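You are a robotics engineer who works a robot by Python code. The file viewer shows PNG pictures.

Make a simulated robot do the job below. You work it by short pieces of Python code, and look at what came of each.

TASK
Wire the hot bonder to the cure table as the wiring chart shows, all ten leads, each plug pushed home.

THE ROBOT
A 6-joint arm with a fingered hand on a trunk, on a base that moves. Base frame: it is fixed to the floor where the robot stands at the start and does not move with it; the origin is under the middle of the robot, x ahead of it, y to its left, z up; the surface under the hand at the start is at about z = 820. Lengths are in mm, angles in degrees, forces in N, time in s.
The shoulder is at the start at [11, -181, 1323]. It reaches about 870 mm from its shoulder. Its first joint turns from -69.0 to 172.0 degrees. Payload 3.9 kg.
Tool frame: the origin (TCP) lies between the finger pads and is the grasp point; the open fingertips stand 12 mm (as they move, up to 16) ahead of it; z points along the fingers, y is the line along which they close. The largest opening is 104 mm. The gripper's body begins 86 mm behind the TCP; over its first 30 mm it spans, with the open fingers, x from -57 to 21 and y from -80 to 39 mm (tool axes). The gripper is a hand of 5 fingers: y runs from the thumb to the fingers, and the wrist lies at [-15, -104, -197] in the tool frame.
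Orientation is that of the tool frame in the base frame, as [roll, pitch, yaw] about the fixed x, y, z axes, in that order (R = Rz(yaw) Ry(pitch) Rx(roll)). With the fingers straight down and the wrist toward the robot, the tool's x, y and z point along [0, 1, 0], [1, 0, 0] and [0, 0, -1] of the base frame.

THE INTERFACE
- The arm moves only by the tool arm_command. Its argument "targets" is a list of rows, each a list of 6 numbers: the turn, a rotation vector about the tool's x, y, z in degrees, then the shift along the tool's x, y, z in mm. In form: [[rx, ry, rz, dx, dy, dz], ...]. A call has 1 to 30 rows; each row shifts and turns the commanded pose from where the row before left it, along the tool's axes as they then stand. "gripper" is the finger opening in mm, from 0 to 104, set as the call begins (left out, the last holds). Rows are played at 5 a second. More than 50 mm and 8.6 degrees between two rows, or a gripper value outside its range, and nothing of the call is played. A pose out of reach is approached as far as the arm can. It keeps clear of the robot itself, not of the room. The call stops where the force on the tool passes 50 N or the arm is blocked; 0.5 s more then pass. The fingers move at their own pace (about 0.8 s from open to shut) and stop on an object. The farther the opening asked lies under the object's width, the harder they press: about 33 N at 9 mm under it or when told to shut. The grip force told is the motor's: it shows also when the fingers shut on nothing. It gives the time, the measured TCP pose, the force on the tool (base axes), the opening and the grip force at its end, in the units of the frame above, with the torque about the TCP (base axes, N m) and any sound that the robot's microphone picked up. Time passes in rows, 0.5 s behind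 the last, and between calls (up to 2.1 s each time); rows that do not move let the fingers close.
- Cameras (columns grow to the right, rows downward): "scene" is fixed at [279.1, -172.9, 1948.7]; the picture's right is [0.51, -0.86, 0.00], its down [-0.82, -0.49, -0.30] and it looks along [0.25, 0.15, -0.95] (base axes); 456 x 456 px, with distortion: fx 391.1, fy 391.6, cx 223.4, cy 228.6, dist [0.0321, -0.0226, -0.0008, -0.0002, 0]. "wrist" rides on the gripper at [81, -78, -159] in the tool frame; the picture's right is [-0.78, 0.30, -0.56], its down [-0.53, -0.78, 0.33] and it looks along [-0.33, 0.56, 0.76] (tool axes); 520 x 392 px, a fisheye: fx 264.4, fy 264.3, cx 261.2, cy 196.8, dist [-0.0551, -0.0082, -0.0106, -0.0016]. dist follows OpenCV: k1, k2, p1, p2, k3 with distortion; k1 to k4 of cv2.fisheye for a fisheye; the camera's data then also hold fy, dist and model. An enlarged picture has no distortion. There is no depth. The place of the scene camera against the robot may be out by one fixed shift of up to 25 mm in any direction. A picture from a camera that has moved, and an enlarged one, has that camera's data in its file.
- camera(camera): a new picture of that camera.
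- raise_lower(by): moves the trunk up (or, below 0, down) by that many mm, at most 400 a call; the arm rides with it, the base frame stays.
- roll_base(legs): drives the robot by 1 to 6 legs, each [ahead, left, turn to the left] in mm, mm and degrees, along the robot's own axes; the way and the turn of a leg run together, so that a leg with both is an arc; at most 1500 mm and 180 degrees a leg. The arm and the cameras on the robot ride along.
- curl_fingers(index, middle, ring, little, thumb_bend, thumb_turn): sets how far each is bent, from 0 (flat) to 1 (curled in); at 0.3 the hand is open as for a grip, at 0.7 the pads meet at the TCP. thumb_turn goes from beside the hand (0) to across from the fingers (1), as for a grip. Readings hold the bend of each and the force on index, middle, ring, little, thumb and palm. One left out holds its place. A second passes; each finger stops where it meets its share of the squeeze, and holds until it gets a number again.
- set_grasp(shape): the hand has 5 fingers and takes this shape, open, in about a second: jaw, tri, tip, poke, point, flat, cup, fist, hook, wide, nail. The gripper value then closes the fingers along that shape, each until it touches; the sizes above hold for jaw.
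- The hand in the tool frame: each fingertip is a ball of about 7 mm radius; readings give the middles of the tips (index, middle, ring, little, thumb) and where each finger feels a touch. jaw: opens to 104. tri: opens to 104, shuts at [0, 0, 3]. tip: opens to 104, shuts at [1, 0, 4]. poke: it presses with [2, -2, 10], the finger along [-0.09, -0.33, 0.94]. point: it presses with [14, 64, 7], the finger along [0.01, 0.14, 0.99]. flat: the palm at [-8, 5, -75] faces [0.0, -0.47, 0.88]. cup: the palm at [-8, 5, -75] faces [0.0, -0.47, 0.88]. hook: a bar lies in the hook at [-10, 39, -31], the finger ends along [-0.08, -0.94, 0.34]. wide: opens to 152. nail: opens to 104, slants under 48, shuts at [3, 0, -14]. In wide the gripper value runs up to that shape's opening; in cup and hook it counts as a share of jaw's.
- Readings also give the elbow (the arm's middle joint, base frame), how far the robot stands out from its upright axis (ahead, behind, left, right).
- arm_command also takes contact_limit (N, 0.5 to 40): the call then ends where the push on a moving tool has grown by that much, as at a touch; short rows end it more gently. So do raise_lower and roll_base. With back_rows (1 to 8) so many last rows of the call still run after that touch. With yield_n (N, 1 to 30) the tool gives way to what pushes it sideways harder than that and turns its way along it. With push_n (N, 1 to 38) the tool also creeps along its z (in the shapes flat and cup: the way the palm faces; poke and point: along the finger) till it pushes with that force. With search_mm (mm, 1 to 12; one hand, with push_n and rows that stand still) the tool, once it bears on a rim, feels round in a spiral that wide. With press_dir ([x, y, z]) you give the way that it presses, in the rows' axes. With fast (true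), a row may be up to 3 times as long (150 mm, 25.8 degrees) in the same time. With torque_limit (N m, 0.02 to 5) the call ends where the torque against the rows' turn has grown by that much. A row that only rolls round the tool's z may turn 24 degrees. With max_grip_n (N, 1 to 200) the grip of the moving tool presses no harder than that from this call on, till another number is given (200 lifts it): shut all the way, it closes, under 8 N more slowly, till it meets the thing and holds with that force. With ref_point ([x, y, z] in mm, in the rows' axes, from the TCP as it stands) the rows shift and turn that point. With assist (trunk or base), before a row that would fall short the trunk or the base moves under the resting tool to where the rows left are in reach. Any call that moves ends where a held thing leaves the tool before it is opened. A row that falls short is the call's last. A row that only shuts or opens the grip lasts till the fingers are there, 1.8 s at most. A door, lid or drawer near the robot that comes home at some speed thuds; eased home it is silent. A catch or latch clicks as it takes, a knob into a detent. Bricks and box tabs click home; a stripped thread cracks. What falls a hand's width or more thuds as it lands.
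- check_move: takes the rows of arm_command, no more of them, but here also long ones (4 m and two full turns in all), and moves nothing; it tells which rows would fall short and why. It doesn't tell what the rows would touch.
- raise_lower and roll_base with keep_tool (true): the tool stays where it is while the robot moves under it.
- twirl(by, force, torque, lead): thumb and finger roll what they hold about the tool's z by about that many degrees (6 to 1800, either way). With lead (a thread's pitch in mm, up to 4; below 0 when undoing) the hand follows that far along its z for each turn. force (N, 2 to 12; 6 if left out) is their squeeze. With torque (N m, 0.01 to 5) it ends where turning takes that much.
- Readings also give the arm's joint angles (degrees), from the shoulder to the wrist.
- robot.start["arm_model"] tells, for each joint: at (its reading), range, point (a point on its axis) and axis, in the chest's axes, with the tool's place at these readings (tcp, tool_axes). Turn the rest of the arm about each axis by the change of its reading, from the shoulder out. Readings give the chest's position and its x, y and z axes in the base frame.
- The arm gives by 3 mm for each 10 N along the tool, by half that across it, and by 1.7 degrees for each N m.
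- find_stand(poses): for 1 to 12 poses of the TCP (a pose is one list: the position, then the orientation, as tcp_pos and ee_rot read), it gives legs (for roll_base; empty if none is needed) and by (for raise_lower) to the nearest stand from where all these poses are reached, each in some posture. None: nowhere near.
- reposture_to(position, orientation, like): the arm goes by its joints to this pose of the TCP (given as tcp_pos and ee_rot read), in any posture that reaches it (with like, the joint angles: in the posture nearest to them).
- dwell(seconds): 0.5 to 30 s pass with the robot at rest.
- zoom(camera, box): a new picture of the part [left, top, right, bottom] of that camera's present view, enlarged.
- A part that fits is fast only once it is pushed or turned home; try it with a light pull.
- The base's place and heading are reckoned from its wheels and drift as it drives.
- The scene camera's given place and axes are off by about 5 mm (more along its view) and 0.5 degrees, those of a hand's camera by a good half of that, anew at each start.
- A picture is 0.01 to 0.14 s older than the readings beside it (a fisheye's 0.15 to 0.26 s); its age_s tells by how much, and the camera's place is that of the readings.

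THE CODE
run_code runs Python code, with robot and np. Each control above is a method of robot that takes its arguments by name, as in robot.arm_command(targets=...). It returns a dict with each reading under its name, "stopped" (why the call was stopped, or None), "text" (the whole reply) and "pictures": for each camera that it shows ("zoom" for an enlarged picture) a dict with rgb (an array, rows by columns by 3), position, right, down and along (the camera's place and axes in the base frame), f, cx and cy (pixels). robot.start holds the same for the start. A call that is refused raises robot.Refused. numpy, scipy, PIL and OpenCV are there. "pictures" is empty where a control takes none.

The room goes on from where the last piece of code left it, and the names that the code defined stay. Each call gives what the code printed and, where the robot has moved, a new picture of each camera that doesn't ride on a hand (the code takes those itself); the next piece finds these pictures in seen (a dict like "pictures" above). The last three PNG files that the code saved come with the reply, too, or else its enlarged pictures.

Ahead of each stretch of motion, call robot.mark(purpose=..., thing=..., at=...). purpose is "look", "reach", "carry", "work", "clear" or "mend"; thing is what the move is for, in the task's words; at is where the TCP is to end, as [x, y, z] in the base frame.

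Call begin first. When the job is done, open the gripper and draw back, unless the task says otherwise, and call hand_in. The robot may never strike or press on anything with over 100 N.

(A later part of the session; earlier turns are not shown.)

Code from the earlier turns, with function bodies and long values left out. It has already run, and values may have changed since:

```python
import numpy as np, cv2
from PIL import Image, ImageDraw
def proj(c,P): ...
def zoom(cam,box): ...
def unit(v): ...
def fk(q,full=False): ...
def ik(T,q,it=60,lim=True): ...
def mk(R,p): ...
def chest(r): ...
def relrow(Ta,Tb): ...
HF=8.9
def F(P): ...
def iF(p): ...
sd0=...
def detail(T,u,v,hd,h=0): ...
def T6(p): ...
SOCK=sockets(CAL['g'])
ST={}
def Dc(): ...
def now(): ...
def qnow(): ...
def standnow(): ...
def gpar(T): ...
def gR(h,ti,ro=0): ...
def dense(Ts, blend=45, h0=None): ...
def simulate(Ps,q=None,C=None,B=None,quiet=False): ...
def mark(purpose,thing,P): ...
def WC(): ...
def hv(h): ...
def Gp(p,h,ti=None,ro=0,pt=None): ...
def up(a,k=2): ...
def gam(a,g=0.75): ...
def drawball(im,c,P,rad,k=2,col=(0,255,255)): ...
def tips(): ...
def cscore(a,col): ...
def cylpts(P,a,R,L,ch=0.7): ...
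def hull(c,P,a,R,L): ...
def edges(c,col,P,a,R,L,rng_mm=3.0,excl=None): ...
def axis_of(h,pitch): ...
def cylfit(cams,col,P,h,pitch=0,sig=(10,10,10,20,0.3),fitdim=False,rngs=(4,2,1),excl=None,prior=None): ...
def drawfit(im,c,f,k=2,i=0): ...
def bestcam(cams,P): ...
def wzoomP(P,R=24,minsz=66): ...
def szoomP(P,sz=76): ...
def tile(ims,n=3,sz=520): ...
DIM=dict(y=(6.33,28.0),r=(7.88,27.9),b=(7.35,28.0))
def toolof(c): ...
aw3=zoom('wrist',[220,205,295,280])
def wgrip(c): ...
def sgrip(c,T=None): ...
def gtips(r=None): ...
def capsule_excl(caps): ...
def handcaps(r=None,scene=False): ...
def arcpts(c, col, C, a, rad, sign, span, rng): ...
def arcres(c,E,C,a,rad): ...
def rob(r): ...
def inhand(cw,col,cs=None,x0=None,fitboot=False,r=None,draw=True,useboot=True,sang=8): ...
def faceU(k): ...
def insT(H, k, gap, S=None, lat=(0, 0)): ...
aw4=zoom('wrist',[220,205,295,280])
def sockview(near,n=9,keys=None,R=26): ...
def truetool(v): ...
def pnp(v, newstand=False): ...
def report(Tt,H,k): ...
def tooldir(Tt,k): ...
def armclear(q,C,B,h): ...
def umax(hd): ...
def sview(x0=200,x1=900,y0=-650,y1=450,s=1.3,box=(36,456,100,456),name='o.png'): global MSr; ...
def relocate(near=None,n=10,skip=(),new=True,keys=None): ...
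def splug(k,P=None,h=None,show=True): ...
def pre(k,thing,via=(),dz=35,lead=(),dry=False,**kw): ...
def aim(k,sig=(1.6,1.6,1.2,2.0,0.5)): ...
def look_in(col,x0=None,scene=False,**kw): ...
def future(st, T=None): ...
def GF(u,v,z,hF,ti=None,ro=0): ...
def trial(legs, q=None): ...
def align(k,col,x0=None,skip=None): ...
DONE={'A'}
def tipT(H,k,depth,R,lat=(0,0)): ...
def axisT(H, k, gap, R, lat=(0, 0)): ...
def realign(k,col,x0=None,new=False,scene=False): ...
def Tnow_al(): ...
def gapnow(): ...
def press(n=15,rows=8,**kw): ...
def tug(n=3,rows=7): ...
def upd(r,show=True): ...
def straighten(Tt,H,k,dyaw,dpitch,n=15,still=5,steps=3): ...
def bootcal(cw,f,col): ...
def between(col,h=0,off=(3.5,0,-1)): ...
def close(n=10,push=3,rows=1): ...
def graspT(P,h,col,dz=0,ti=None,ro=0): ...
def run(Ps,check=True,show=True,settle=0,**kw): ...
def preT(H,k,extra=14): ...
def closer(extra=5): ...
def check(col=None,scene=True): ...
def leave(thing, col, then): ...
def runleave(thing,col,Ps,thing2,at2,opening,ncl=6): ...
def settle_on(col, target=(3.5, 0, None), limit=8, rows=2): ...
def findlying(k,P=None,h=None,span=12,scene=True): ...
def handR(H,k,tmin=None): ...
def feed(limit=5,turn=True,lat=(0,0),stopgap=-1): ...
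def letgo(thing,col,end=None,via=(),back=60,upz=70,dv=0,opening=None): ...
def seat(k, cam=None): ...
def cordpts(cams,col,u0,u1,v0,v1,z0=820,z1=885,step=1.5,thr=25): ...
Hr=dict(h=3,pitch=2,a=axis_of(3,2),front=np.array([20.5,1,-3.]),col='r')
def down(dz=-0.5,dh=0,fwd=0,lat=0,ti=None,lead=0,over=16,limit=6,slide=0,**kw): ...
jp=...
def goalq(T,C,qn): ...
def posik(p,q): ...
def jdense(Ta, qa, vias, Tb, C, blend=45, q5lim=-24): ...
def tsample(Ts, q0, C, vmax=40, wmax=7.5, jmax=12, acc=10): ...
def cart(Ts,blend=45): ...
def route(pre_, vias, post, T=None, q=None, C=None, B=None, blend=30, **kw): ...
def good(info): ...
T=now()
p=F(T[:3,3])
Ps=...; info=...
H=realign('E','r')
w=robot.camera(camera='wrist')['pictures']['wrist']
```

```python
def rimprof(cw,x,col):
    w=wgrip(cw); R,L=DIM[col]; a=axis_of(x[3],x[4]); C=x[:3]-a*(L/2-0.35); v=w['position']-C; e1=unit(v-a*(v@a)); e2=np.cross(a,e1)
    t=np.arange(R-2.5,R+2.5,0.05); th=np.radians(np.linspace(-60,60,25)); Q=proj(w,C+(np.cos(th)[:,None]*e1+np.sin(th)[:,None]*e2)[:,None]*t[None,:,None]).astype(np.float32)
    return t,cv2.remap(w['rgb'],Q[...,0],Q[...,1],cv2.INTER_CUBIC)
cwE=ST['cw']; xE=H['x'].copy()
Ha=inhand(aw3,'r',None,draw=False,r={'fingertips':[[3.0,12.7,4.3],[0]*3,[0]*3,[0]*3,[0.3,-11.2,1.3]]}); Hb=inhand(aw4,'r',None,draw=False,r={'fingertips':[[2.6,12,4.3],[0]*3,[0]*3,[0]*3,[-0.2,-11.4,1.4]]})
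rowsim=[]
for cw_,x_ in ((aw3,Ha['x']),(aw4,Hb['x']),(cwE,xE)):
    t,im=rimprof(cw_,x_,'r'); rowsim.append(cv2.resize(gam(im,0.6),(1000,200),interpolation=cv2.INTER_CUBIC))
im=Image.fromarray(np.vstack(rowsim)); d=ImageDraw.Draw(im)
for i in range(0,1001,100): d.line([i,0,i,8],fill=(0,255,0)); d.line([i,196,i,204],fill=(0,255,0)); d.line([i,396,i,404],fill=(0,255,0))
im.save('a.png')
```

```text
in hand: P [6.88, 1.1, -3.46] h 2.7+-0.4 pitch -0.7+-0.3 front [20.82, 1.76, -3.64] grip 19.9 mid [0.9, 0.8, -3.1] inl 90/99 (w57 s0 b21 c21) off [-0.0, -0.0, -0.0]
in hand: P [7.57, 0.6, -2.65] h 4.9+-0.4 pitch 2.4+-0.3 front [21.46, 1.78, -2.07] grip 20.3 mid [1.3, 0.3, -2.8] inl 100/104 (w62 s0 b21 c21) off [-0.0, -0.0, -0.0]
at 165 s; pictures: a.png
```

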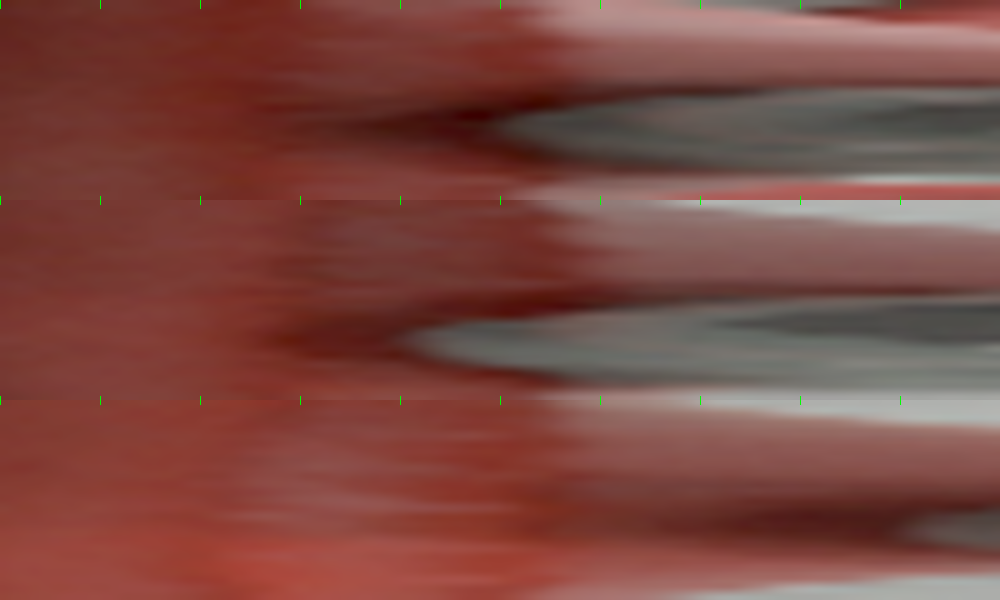

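```python
import inspect
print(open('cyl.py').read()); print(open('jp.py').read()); sview()
```

```text
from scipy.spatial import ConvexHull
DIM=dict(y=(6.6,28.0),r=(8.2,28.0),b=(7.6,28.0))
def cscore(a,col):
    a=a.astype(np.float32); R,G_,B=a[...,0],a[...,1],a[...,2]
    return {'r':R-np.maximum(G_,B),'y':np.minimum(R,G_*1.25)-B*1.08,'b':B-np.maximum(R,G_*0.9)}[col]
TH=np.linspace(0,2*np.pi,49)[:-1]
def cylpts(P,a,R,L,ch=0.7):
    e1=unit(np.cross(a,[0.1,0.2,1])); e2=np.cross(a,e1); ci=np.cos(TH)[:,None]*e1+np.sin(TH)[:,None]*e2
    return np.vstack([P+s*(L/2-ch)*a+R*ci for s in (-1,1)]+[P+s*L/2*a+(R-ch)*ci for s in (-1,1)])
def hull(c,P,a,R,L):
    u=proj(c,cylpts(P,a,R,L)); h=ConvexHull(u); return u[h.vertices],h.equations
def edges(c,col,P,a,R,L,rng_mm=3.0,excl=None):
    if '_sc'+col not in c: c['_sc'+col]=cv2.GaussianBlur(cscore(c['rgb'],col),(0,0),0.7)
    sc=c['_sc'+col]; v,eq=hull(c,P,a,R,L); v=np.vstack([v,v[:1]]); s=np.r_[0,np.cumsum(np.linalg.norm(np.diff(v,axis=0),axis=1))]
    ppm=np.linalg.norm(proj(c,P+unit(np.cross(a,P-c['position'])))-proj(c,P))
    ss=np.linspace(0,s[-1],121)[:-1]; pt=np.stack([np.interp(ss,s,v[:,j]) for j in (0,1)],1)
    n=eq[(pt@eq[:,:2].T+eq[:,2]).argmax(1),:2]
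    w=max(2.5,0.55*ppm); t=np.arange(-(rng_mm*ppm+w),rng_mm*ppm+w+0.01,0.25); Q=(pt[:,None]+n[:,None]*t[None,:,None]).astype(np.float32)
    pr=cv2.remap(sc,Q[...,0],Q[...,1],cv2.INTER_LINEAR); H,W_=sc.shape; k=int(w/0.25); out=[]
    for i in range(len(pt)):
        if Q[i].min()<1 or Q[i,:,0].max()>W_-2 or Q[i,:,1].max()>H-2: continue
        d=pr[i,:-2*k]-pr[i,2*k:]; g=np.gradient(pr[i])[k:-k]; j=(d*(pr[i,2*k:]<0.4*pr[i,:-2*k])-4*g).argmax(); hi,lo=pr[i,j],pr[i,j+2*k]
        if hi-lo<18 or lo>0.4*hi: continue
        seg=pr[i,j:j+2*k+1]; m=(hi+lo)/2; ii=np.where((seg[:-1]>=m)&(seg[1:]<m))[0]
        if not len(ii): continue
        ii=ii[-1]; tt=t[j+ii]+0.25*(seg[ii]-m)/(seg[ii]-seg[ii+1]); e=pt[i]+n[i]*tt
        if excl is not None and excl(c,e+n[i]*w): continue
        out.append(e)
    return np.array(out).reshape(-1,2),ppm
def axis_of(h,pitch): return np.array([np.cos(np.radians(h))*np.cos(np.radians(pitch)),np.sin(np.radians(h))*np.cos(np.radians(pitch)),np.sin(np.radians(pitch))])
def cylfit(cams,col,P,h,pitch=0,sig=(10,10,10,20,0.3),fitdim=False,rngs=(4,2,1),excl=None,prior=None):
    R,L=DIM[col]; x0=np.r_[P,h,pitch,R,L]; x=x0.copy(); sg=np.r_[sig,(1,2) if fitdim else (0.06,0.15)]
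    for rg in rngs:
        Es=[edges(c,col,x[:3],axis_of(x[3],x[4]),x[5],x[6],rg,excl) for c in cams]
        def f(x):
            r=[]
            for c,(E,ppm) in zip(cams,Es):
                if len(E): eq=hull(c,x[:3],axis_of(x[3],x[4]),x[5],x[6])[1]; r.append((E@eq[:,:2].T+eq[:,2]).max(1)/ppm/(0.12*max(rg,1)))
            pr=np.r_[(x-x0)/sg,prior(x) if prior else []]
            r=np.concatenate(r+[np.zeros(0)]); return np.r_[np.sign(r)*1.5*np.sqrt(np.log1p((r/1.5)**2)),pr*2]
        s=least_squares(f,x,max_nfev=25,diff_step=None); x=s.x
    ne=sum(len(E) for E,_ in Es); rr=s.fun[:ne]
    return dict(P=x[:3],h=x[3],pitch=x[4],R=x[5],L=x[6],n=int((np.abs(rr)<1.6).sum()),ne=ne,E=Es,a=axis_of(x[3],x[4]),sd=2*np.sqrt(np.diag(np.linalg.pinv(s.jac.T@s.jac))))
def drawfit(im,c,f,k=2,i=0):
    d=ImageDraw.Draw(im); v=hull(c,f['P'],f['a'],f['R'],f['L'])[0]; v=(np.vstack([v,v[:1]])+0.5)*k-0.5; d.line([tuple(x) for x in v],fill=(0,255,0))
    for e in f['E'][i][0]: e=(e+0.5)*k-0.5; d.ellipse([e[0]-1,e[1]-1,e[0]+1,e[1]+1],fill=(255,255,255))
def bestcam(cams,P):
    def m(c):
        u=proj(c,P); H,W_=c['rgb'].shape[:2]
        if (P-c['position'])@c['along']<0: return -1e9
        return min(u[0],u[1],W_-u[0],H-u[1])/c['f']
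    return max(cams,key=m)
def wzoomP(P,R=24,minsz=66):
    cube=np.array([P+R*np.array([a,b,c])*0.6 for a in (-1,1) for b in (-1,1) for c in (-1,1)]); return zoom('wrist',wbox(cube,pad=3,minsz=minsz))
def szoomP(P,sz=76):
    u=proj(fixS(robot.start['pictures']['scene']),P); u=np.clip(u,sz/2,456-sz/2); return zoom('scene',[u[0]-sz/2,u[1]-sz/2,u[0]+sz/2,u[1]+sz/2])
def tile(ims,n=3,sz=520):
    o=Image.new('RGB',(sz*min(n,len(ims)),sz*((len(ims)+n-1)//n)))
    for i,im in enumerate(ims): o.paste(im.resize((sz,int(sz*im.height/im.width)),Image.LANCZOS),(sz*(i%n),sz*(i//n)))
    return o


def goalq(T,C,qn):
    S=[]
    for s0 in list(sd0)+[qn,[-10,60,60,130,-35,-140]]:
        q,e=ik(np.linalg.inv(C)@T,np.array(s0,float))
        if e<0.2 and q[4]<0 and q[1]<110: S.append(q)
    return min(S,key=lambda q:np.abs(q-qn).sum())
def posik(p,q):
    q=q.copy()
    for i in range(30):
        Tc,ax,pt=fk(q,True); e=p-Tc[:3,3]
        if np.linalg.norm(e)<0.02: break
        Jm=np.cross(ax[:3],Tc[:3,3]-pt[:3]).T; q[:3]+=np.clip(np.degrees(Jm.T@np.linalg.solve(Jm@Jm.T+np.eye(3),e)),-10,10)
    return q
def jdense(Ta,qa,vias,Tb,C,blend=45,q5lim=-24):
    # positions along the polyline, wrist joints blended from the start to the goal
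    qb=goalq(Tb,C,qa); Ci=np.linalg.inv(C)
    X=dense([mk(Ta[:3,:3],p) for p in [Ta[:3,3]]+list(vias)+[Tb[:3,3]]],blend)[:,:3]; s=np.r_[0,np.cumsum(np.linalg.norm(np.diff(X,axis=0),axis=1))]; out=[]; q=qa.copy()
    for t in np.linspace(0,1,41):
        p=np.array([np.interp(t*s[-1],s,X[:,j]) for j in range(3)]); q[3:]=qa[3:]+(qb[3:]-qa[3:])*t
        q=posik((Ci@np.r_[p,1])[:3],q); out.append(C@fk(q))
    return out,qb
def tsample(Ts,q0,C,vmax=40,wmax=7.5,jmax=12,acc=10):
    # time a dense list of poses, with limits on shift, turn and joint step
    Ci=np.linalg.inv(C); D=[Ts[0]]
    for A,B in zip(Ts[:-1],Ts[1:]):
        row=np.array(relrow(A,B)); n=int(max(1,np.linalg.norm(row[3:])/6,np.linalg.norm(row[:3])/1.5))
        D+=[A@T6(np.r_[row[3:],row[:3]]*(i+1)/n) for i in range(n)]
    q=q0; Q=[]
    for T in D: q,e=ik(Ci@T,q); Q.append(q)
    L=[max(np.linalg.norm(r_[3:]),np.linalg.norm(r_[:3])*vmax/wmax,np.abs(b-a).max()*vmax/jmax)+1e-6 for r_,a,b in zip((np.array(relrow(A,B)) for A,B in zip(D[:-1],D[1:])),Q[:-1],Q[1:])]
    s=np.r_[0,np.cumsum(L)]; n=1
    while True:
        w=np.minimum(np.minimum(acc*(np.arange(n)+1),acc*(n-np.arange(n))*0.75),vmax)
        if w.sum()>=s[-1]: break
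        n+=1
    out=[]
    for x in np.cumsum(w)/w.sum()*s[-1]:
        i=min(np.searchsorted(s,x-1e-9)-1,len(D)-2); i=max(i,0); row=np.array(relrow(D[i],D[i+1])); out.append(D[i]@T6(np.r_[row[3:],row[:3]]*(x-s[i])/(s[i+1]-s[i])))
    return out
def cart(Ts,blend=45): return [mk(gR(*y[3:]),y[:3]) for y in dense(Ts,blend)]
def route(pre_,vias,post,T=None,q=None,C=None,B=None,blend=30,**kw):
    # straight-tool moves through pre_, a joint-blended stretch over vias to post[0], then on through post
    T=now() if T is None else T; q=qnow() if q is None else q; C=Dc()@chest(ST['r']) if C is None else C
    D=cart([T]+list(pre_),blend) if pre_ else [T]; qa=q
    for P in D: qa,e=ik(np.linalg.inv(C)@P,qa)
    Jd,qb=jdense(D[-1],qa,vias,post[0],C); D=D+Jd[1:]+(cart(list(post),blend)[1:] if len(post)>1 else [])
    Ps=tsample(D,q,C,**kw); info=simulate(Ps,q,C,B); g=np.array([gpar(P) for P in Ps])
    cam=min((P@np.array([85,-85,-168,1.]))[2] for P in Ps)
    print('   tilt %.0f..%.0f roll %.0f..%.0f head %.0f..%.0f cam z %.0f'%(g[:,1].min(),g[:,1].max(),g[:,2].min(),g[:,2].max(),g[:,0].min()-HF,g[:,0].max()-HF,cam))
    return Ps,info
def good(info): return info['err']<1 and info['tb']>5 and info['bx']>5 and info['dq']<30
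at 165 s; pictures: o.png
```

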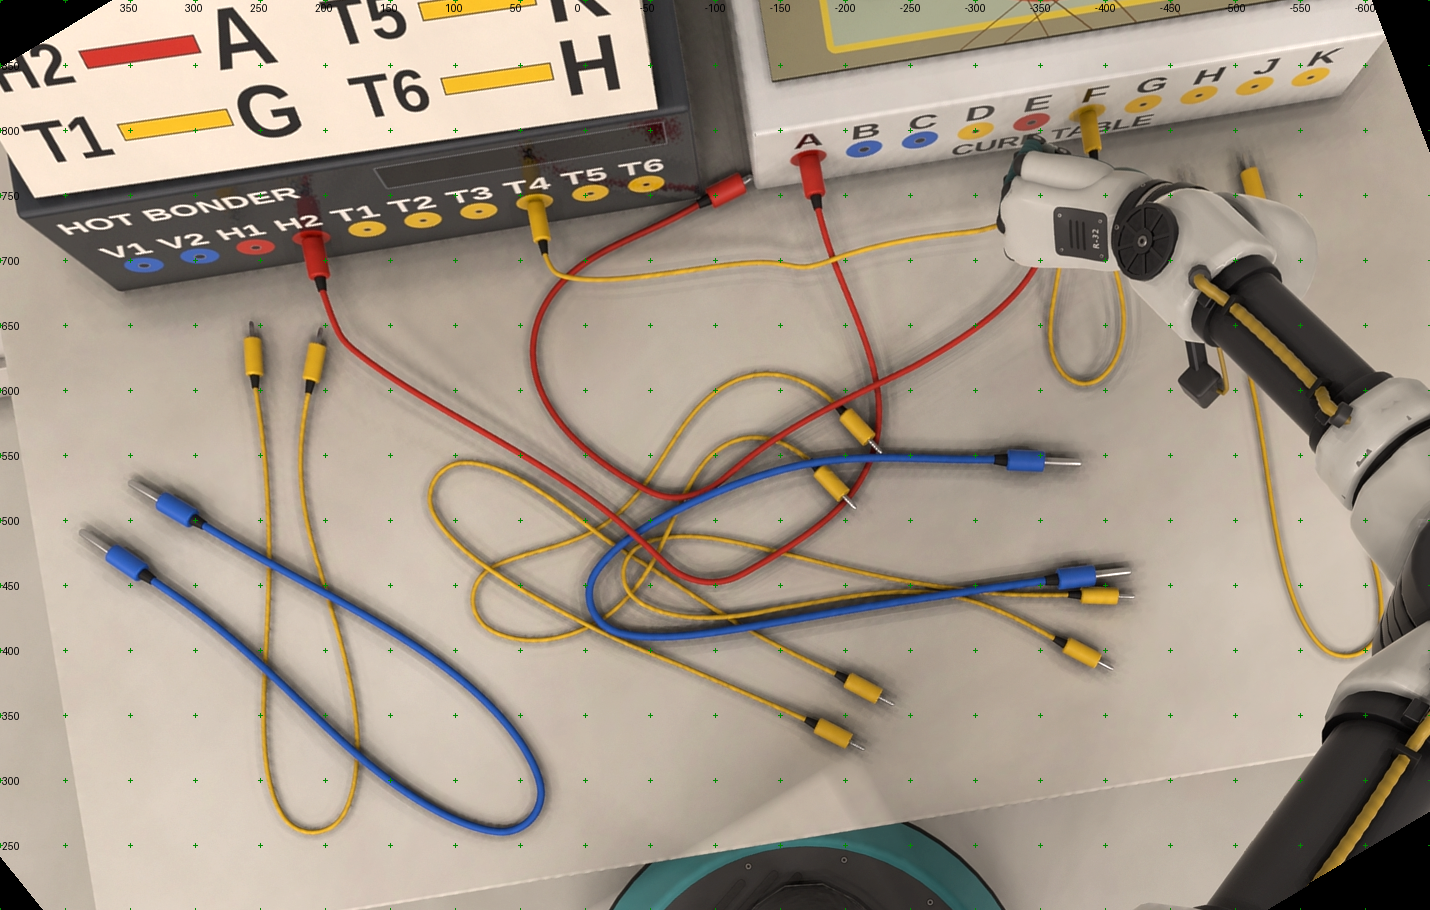

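```python
k,H,Tt,r0=ST['al']
mark('work','red plug into socket E',axisT(H,k,0,handR(H,k))[:3,3])
closer(4)
H=realign('E','r',x0=H['x'][:5])
c=zoom('wrist',[200,170,320,290]); tile([H['im'][0],up(gam(c['rgb']))],2,750).save('a.png')
```

```text
t=166.3 stop=None tcpF=[693.7, -450.7, 869.3] g=[4, 45, -8] f=[-0.5, 0.2, 0.5] w=2.7 gf=6.4 ff=[8.7, 8.5] [('mean force', [-0.1, -0.1, -0.0])]
pnp e [-0.81, 1.34, -1.28, 0.02, 0.04, 0.03] drift change [0.02, -0.22, -0.02] worst 0.5 n 6
in hand: P [7.04, -1.85, -4.94] h -2.4+-0.5 pitch 2.0+-0.4 front [20.97, -2.43, -4.45] grip 18.9 mid [2.0, -2.0, -3.5] inl 73/92 (w52 s0 b21 c19) off [0.0, 0.0, 0.0]
E shoulder [-13.74, -0.47, -0.56] tip [-3.74, -0.31, -0.51] yaw 0.9 pitch 0.3
at 168 s; pictures: scene, a.png
```

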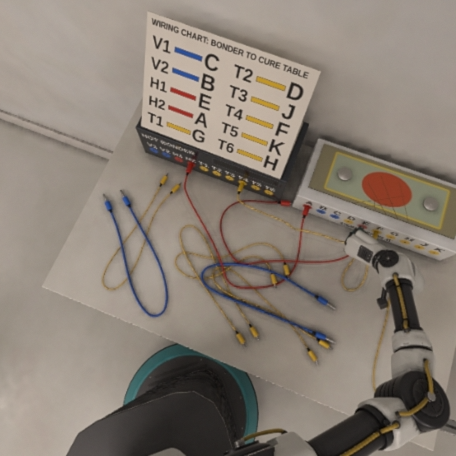

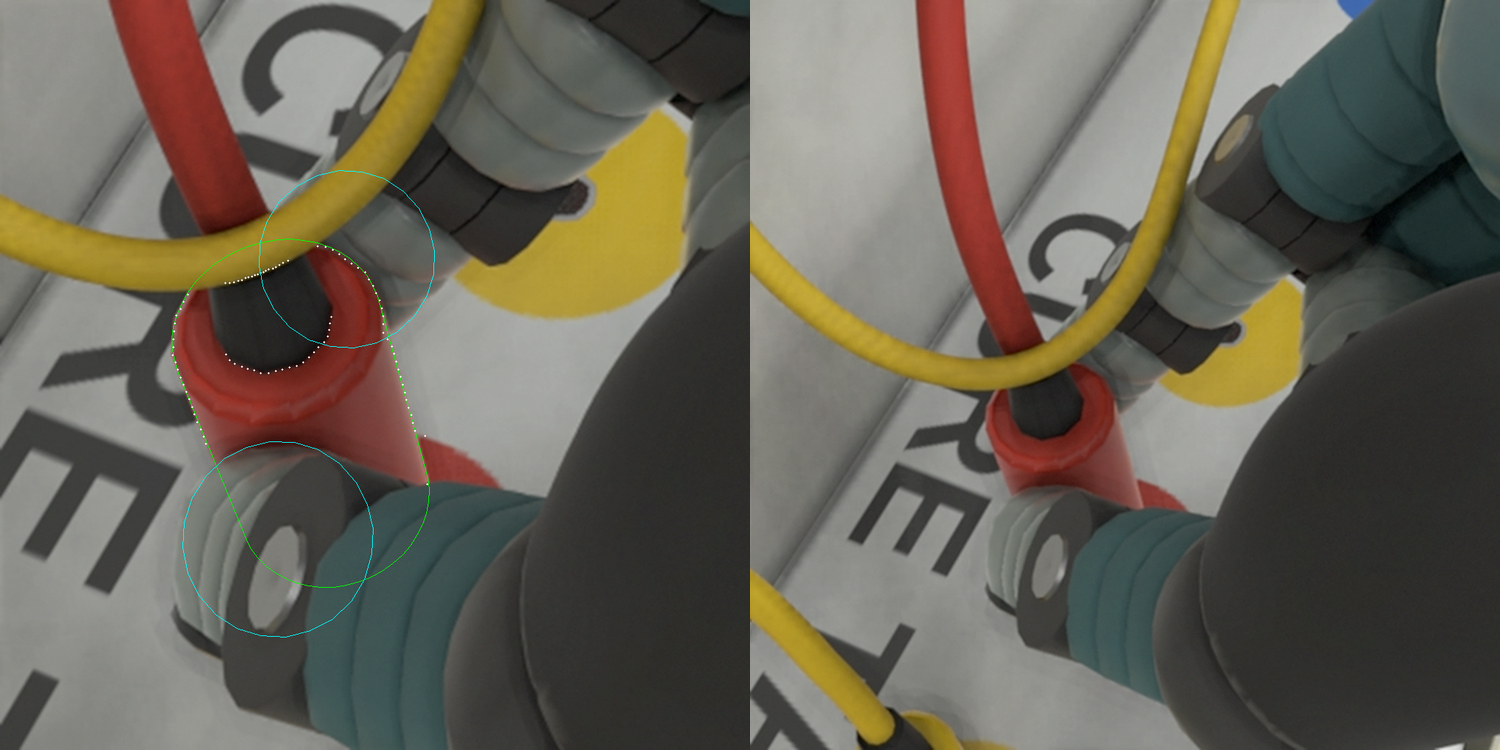

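```python
g=feed(limit=5)
print(ST['r']['text'][:200])
```

```text
t=170.2 stop=stopped in row 6: the force on the tool changed by as much as was asked; th tcpF=[702.7, -452.0, 869.4] g=[3, 45, -8] f=[1.7, -1.7, 2.7] w=3.1 gf=12.3 ff=[12.2, 15.0] 
gap by the hand 4.6  pinch off axis -1.7 -0.6
t: 170.2
tcp_pos: [763.5, -356.2, 869.4]
ee_rot: [-168.5, 44.0, -160.7]
wrist_force: [1.9, -1.4, 2.7]
moment: [0.01, -0.06, -0.12]
width: 3.1
gripper_force: 12.3
shape: tip
bend: [0.65, 1.0, 1.0, 1.0,
at 170 s; pictures: scene
```

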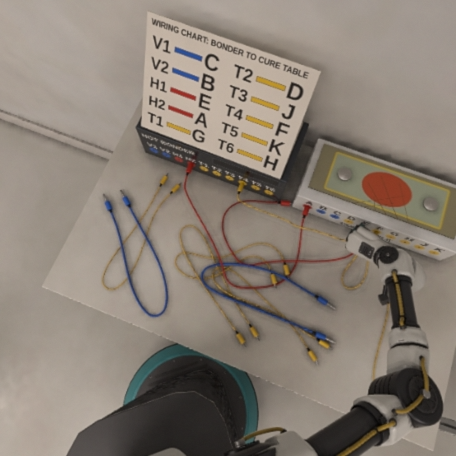

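```python
r=press(16,8,max_grip_n=28)
print(r['text'][-400:])
```

```text
t=172.1 stop=None tcpF=[708.7, -450.8, 868.1] g=[4, 44, -8] f=[-17.8, -0.8, 2.6] w=1.1 gf=28.6 ff=[31.4, 32.2] [('mean force', [-10.6, -0.5, 0.4]), ('heard', 'snap')]
gap by the hand -1.4  pinch off axis -0.4 -1.9
.9, 113.1, -39.0, -127.3]
elbow: [378.6, -478.2, 1172.9]
joints allow a turn about the tool's z of: [30.0, -100.0]
trunk travel left (down, up): [-425.0, 32.0]
robot x, y, heading: [3.8, -183.3, 47.9]
stands out: [409.0, 316.0, 284.0, 726.0]
chest position: [-16.4, -207.1, 1322.8]
chest axes: [[0.6709, 0.7415, -0.0009], [-0.7415, 0.6709, 0.0027], [0.0026, -0.0011, 1.0]]
heard: snap
stops so far: 1
at 172 s; pictures: scene
```

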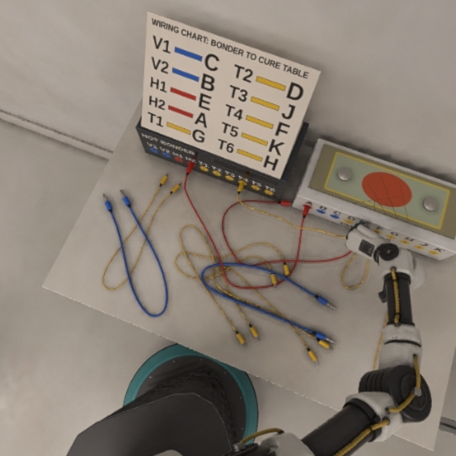

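```python
r=tug(3,6)
tests=dict(y1b=GF(641,111,827,-22,52),y1a=GF(654,156,827,-5,52),D=GF(708,-413,869,0,45,-8),Dpre=GF(680,-413,869,0,45,-8),T2=GF(706,3,869,0,45),H1=GF(706,129,869,0,45),drag0=GF(734,-224,836,18,59),drag1=GF(640,-212,836,18,59),r1a=GF(636,-205,828,-50,48))
for st in [(-27,-110,40),(-27,-70,40),(-27,-50,40),(-27,-20,40),(-27,-50,45)]:
    print(st)
    for n,T in tests.items():
        print('  ',n,end=' '); detail(T,*st)
```

```text
t=173.7 stop=None tcpF=[705.6, -452.5, 868.7] g=[3, 44, -8] f=[5.5, -0.9, -2.3] w=0.9 gf=28.1 ff=[28.0, 28.1] [('mean force', [2.0, -0.8, -0.8])]
gap by the hand 1.8  pinch off axis -2.2 -1.3
(-27, -110, 40)
   y1b    y1a    D    Dpre    T2    H1    drag0    drag1    r1a (-27, -70, 40)
   y1b    y1a    D    Dpre    T2    H1    drag0    drag1    r1a (-27, -50, 40)
   y1b    y1a    D    Dpre    T2    H1    drag0    drag1    r1a (-27, -20, 40)
   y1b    y1a    D    Dpre    T2    H1    drag0    drag1    r1a (-27, -50, 45)
   y1b    y1a    D    Dpre    T2    H1    drag0    drag1    r1a
at 174 s; pictures: scene
```

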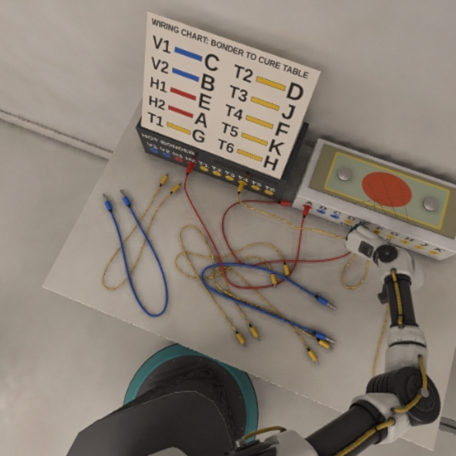

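```python
DONE.add('E')
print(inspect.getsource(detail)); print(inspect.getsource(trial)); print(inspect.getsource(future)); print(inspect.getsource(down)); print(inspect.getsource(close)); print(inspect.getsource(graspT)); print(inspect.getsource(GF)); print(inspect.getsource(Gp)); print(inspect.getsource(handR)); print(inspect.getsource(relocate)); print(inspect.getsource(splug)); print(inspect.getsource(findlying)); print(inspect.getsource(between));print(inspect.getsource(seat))
for st in [(-27,-110,40),(-27,-70,40),(-27,-50,40),(-27,-20,40)]:
    print(st)
    for n,T in tests.items():
        print('  ',n,detail(T,*st))
```

```text
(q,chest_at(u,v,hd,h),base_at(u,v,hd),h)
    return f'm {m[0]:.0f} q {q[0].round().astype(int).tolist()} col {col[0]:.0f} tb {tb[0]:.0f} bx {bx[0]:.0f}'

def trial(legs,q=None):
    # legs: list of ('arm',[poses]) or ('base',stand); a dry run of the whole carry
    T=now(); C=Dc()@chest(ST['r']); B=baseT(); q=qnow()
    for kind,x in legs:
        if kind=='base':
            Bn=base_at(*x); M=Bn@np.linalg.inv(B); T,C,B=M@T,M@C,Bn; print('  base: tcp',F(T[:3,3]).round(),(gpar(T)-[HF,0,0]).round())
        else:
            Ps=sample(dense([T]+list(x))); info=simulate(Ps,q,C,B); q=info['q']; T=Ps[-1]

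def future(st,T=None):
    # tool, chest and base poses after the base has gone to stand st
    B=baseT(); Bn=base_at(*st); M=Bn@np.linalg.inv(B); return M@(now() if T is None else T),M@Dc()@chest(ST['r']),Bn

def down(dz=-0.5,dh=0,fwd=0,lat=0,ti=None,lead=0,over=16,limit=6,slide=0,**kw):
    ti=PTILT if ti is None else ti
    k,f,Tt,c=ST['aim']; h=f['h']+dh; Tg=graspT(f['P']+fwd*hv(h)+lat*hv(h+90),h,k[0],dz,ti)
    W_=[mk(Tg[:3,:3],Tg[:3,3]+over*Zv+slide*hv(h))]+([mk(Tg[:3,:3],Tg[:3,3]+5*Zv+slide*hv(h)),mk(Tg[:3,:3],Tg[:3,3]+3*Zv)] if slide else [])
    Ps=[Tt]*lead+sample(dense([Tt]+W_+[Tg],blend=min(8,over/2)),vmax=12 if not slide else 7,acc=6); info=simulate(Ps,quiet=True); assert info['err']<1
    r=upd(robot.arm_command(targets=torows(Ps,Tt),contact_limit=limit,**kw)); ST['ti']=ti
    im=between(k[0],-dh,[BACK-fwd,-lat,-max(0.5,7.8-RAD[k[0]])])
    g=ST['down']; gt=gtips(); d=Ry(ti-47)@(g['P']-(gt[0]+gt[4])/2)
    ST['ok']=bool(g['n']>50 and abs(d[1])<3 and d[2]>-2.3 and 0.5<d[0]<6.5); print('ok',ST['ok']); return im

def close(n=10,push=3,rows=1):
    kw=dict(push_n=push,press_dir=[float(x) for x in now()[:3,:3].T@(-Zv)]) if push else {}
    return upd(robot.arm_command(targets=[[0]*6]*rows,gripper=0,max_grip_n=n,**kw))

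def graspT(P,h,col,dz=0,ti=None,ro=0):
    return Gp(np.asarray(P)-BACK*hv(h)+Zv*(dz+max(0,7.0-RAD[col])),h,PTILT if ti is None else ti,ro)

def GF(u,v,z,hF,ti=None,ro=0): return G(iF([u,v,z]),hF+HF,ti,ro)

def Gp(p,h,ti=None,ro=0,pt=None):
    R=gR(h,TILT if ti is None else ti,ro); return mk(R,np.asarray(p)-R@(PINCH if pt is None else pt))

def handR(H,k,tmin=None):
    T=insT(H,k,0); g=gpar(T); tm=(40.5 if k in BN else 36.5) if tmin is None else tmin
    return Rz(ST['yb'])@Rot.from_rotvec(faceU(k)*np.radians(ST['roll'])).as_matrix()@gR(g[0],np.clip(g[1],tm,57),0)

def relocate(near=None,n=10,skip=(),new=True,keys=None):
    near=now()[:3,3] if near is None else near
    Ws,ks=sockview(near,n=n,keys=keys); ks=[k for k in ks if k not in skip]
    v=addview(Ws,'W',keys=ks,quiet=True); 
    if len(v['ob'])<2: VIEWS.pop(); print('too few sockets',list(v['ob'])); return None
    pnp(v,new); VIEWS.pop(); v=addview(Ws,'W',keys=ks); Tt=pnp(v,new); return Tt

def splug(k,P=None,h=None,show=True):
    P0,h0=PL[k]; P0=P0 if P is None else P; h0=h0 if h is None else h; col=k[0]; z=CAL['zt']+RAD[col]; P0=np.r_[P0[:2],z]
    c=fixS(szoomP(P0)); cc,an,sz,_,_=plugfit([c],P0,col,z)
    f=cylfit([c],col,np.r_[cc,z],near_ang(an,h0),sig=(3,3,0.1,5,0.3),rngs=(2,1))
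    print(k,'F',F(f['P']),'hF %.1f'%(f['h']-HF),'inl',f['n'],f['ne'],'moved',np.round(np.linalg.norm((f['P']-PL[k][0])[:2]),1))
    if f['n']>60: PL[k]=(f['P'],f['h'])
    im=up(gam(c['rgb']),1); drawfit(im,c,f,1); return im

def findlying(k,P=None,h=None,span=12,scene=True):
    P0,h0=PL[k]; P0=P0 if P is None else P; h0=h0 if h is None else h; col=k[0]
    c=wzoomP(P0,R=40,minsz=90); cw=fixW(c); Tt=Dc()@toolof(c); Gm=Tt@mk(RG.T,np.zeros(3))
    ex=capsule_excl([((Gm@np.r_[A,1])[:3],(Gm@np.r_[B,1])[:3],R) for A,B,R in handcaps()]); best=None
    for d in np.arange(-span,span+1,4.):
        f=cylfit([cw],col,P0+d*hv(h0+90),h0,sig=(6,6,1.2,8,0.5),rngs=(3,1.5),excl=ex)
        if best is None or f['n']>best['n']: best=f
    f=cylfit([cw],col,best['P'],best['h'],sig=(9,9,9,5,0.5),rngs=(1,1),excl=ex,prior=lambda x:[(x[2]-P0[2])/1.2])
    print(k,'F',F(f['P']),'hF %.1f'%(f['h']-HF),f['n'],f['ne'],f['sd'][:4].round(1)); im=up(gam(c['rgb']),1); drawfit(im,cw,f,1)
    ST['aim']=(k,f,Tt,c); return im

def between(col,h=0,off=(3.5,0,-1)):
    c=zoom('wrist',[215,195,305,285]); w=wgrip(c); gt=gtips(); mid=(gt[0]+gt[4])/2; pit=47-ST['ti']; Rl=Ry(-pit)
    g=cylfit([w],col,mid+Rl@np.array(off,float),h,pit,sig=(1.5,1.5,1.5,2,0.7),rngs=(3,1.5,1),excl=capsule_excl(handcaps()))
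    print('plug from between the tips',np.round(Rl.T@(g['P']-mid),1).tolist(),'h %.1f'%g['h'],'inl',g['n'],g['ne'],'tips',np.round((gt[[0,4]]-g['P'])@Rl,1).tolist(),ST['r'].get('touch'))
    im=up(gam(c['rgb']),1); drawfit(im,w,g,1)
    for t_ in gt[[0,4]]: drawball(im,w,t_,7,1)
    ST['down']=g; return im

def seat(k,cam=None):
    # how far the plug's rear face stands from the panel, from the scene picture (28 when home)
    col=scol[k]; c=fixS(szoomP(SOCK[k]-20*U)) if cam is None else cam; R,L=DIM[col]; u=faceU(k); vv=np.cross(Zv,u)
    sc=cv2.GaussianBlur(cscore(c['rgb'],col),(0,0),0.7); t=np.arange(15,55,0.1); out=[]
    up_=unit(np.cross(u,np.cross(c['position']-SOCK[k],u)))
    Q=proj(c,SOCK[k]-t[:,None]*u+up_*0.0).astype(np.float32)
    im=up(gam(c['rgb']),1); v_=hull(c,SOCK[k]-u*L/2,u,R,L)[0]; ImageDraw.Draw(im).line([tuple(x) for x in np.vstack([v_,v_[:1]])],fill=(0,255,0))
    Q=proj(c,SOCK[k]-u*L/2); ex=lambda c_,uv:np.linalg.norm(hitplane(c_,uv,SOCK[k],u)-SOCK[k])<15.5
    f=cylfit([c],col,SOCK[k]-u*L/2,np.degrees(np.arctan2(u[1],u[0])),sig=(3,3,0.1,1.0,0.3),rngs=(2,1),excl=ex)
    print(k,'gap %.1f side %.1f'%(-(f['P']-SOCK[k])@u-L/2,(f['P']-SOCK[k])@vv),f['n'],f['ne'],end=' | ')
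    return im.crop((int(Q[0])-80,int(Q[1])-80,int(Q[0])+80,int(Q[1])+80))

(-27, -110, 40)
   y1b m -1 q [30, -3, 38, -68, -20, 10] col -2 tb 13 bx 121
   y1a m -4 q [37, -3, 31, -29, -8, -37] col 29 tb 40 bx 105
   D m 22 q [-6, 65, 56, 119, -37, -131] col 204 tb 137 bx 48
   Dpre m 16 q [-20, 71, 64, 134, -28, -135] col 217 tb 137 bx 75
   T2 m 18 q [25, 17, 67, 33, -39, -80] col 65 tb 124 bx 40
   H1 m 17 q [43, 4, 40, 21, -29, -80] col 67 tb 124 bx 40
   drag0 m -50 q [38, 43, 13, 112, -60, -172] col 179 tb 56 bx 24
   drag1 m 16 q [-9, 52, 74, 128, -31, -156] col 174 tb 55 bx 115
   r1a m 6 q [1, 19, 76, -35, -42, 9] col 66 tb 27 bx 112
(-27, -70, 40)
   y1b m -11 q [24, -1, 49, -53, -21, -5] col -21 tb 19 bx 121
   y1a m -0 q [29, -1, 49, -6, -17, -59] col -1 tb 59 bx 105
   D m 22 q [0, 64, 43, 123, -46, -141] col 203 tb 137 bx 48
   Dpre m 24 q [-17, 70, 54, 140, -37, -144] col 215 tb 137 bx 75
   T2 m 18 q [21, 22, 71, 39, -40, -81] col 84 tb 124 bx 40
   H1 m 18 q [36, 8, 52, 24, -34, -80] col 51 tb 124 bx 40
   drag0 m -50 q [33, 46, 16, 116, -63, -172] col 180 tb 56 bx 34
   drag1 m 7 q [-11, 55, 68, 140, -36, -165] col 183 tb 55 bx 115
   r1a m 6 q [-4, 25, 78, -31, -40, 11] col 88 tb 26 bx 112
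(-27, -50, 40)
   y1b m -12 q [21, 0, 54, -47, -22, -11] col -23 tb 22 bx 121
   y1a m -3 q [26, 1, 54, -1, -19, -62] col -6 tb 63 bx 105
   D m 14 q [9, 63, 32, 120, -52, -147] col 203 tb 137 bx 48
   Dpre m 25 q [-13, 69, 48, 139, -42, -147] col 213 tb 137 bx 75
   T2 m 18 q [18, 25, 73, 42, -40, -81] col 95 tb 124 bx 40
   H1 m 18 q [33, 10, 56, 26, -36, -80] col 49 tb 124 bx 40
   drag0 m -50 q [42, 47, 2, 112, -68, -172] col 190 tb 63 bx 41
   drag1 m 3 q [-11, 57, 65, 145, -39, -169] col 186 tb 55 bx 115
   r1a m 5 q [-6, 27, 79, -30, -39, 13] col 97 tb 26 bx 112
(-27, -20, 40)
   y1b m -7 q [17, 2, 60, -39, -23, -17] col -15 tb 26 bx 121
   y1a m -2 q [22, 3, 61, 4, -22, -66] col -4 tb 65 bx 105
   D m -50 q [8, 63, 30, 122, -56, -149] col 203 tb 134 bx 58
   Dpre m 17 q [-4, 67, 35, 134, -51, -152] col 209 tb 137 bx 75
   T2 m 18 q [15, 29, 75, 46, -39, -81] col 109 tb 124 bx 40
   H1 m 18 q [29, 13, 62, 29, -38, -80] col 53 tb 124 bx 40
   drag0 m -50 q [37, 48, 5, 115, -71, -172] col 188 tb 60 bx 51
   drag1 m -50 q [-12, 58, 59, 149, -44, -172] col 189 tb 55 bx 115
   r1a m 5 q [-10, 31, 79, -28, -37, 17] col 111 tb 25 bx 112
at 174 s; pictures: none, as the robot has not moved
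```

```python
st=standnow(); print(st)
for h in (0,8,13,18,25):
    for ti in (50,55,60):
        print(h,ti,'0:',detail(GF(734,-224,836,h,ti),*st),' | 1:',detail(GF(640,-212,836,h,ti),*st))
im=splug('r1a',iF([729,-225,828]),-72+HF)
c=szoomP(iF([715,-225,830]),110); tile([im,up(gam(c['rgb']))],2,750).save('a.png')
```

```text
[ -26.2 -177.2   40.1]
0 50 0: m 9 q [15, 35, 63, 69, -30, -105] col 131 tb 79 bx 23  | 1: m 13 q [-5, 33, 88, 44, -25, -76] col 117 tb 79 bx 117
0 55 0: m 12 q [13, 35, 65, 72, -25, -110] col 128 tb 66 bx 30  | 1: m 7 q [-7, 31, 88, 42, -19, -78] col 111 tb 66 bx 124
0 60 0: m 8 q [11, 35, 65, 78, -20, -119] col 127 tb 53 bx 36  | 1: m 2 q [-7, 30, 87, 40, -14, -82] col 105 tb 53 bx 130
8 50 0: m 6 q [18, 38, 57, 85, -38, -123] col 142 tb 79 bx 18  | 1: m 15 q [-5, 38, 87, 66, -27, -95] col 134 tb 79 bx 112
8 55 0: m 10 q [16, 38, 58, 91, -33, -130] col 141 tb 66 bx 25  | 1: m 10 q [-6, 37, 87, 68, -22, -101] col 131 tb 66 bx 119
8 60 0: m 13 q [15, 38, 58, 99, -30, -141] col 141 tb 53 bx 31  | 1: m 5 q [-7, 37, 87, 73, -17, -110] col 129 tb 53 bx 125
13 50 0: m 4 q [22, 39, 51, 91, -44, -133] col 148 tb 79 bx 14  | 1: m 18 q [-4, 41, 85, 78, -30, -107] col 143 tb 79 bx 108
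13 55 0: m 8 q [20, 39, 52, 97, -40, -141] col 148 tb 66 bx 21  | 1: m 13 q [-5, 40, 85, 83, -25, -115] col 142 tb 66 bx 115
13 60 0: m 11 q [18, 39, 51, 106, -38, -151] col 147 tb 53 bx 27  | 1: m 9 q [-6, 40, 85, 91, -21, -126] col 142 tb 53 bx 121
18 50 0: m 2 q [28, 39, 41, 94, -51, -143] col 155 tb 79 bx 10  | 1: m 23 q [-2, 43, 82, 88, -35, -118] col 150 tb 79 bx 104
18 55 0: m 6 q [25, 39, 43, 101, -48, -150] col 154 tb 66 bx 16  | 1: m 18 q [-4, 43, 82, 95, -30, -127] col 151 tb 66 bx 110
18 60 0: m 9 q [24, 40, 41, 109, -47, -159] col 153 tb 53 bx 22  | 1: m 15 q [-5, 43, 81, 104, -27, -139] col 151 tb 53 bx 116
25 50 0: m -50 q [48, 38, 10, 93, -64, -165] col 178 tb 82 bx 14  | 1: m 31 q [2, 44, 76, 98, -43, -130] col 156 tb 79 bx 97
25 55 0: m -50 q [32, 40, 33, 101, -58, -159] col 160 tb 70 bx 17  | 1: m 26 q [0, 44, 75, 105, -39, -139] col 156 tb 66 bx 103
25 60 0: m -50 q [29, 40, 34, 109, -56, -165] col 158 tb 57 bx 25  | 1: m 19 q [-1, 44, 74, 113, -37, -150] col 156 tb 53 bx 109
r1a F [ 727.3 -223.7  828.1] hF -72.8 inl 106 120 moved 83.4
at 174 s; pictures: a.png
```

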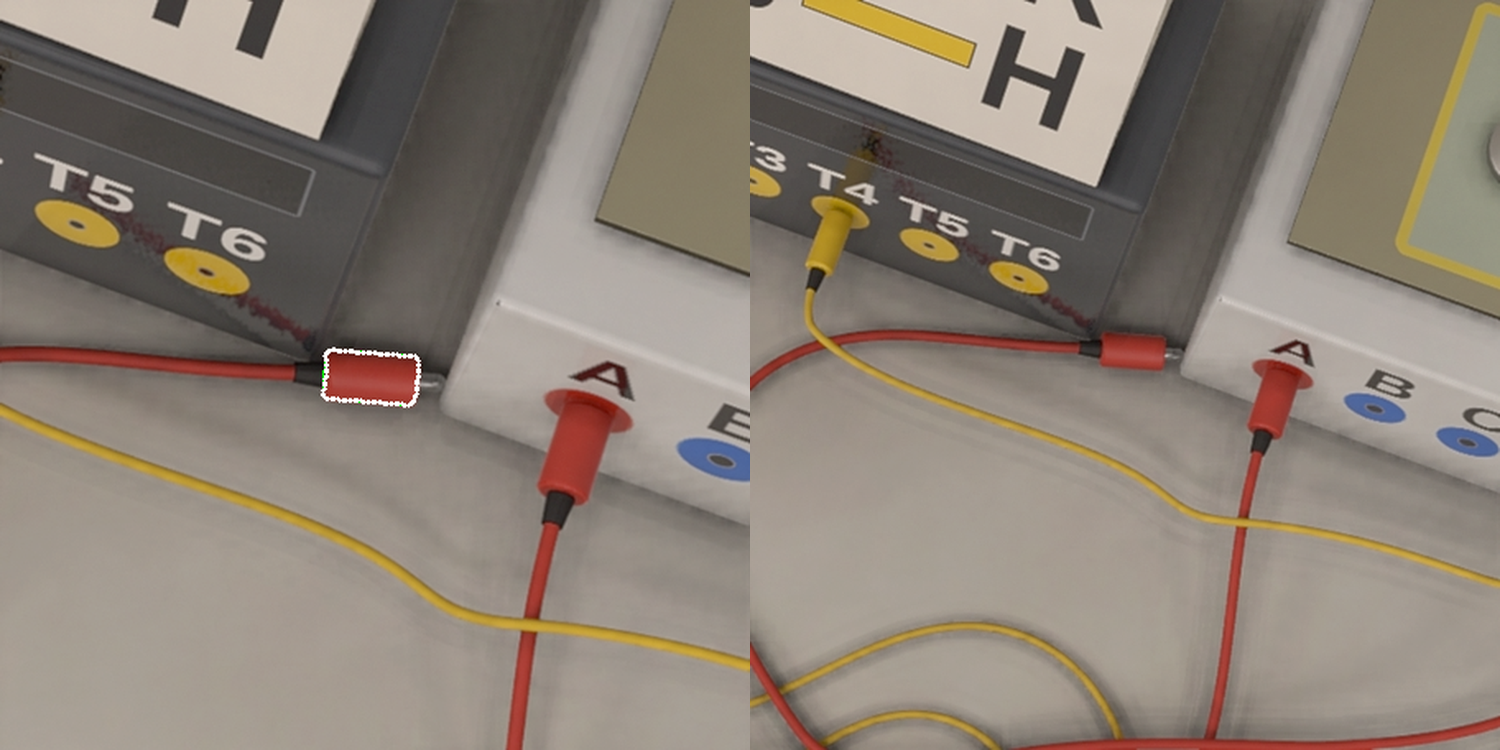

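```python
IB=np.array([14,63,0.])
def pointT(u,v,z,h=-90,ro=10,ti=0): return Gp(iF([u,v,z]),h+HF,ti,ro,pt=IB)
st=standnow()
for h in (-90,-80,-70):
  for ro in (10,20):
    for ti in (0,10):
        print(h,ro,ti,'|',detail(pointT(746,-222,830,h,ro,ti),*st),'|',detail(pointT(660,-212,830,h,ro,ti),*st),'|',detail(pointT(746,-222,900,h,ro,ti),*st))
print(qnow())
```

```text
-90 10 0 | m 21 q [12, 24, 67, -9, -44, 48] col 88 tb 67 bx 47 | m 24 q [-2, 20, 87, -16, -51, 54] col 69 tb 64 bx 133 | m 26 q [10, 28, 82, -3, -56, 45] col 104 tb 138 bx 57
-90 10 10 | m 22 q [16, 20, 64, -21, -49, 47] col 72 tb 62 bx 48 | m 23 q [2, 16, 84, -26, -58, 50] col 50 tb 61 bx 131 | m 23 q [14, 23, 78, -15, -62, 41] col 87 tb 135 bx 51
-90 20 0 | m 0 q [9, 22, 62, -31, -31, 66] col 79 tb 16 bx 61 | m -0 q [-5, 18, 81, -35, -39, 69] col 59 tb 15 bx 147 | m 31 q [6, 26, 79, -18, -44, 56] col 94 tb 90 bx 68
-90 20 10 | m -0 q [12, 19, 59, -40, -39, 65] col 65 tb 14 bx 62 | m -0 q [-1, 14, 78, -43, -47, 65] col 42 tb 14 bx 146 | m 29 q [10, 22, 76, -28, -51, 53] col 77 tb 88 bx 63
-80 10 0 | m 17 q [10, 28, 69, 4, -39, 33] col 103 tb 75 bx 40 | m 27 q [-5, 25, 89, -5, -45, 44] col 91 tb 69 bx 126 | m 28 q [7, 33, 83, 8, -51, 35] col 121 tb 144 bx 61
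-80 10 10 | m 19 q [12, 24, 67, -11, -43, 36] col 88 tb 68 bx 44 | m 25 q [-2, 20, 87, -17, -51, 41] col 71 tb 65 bx 130 | m 25 q [11, 28, 81, -4, -56, 33] col 105 tb 139 bx 55
-80 20 0 | m 4 q [7, 26, 63, -16, -23, 50] col 94 tb 23 bx 54 | m 2 q [-8, 23, 82, -25, -30, 60] col 82 tb 18 bx 140 | m 24 q [3, 31, 81, -6, -36, 45] col 111 tb 96 bx 64
-80 20 10 | m 1 q [9, 23, 62, -31, -30, 55] col 82 tb 17 bx 59 | m 1 q [-5, 19, 81, -35, -38, 58] col 63 tb 16 bx 145 | m 31 q [6, 27, 79, -18, -43, 45] col 97 tb 92 bx 67
-70 10 0 | m 13 q [9, 32, 69, 21, -35, 15] col 117 tb 88 bx 30 | m 27 q [-7, 31, 89, 8, -39, 32] col 109 tb 76 bx 116 | m 25 q [6, 38, 83, 23, -45, 22] col 138 tb 153 bx 56
-70 10 10 | m 16 q [10, 28, 69, 3, -38, 21] col 103 tb 76 bx 37 | m 27 q [-5, 26, 88, -6, -45, 32] col 91 tb 70 bx 123 | m 27 q [8, 33, 83, 7, -50, 23] col 121 tb 145 bx 60
-70 20 0 | m 7 q [6, 30, 65, 11, -19, 23] col 108 tb 43 bx 44 | m 6 q [-10, 28, 82, -10, -22, 46] col 99 tb 26 bx 130 | m 18 q [1, 36, 81, 12, -30, 30] col 129 tb 107 bx 55
-70 20 10 | m 5 q [7, 26, 63, -15, -22, 39] col 96 tb 25 bx 51 | m 2 q [-8, 24, 82, -25, -29, 50] col 85 tb 19 bx 137 | m 23 q [3, 32, 80, -5, -35, 34] col 114 tb 98 bx 63
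[  -8.6   65.8   62.8  116.7  -34.9 -127.1]
at 174 s; pictures: none, as the robot has not moved
```

```python
c=robot.camera(camera='wrist')['pictures']['wrist']; up(gam(c['rgb']),2).save('a.png')
cs=zoom('scene',[215,160,365,310]); up(gam(cs['rgb']),2).save('b.png')
```

```text
at 174 s; pictures: a.png, b.png
```

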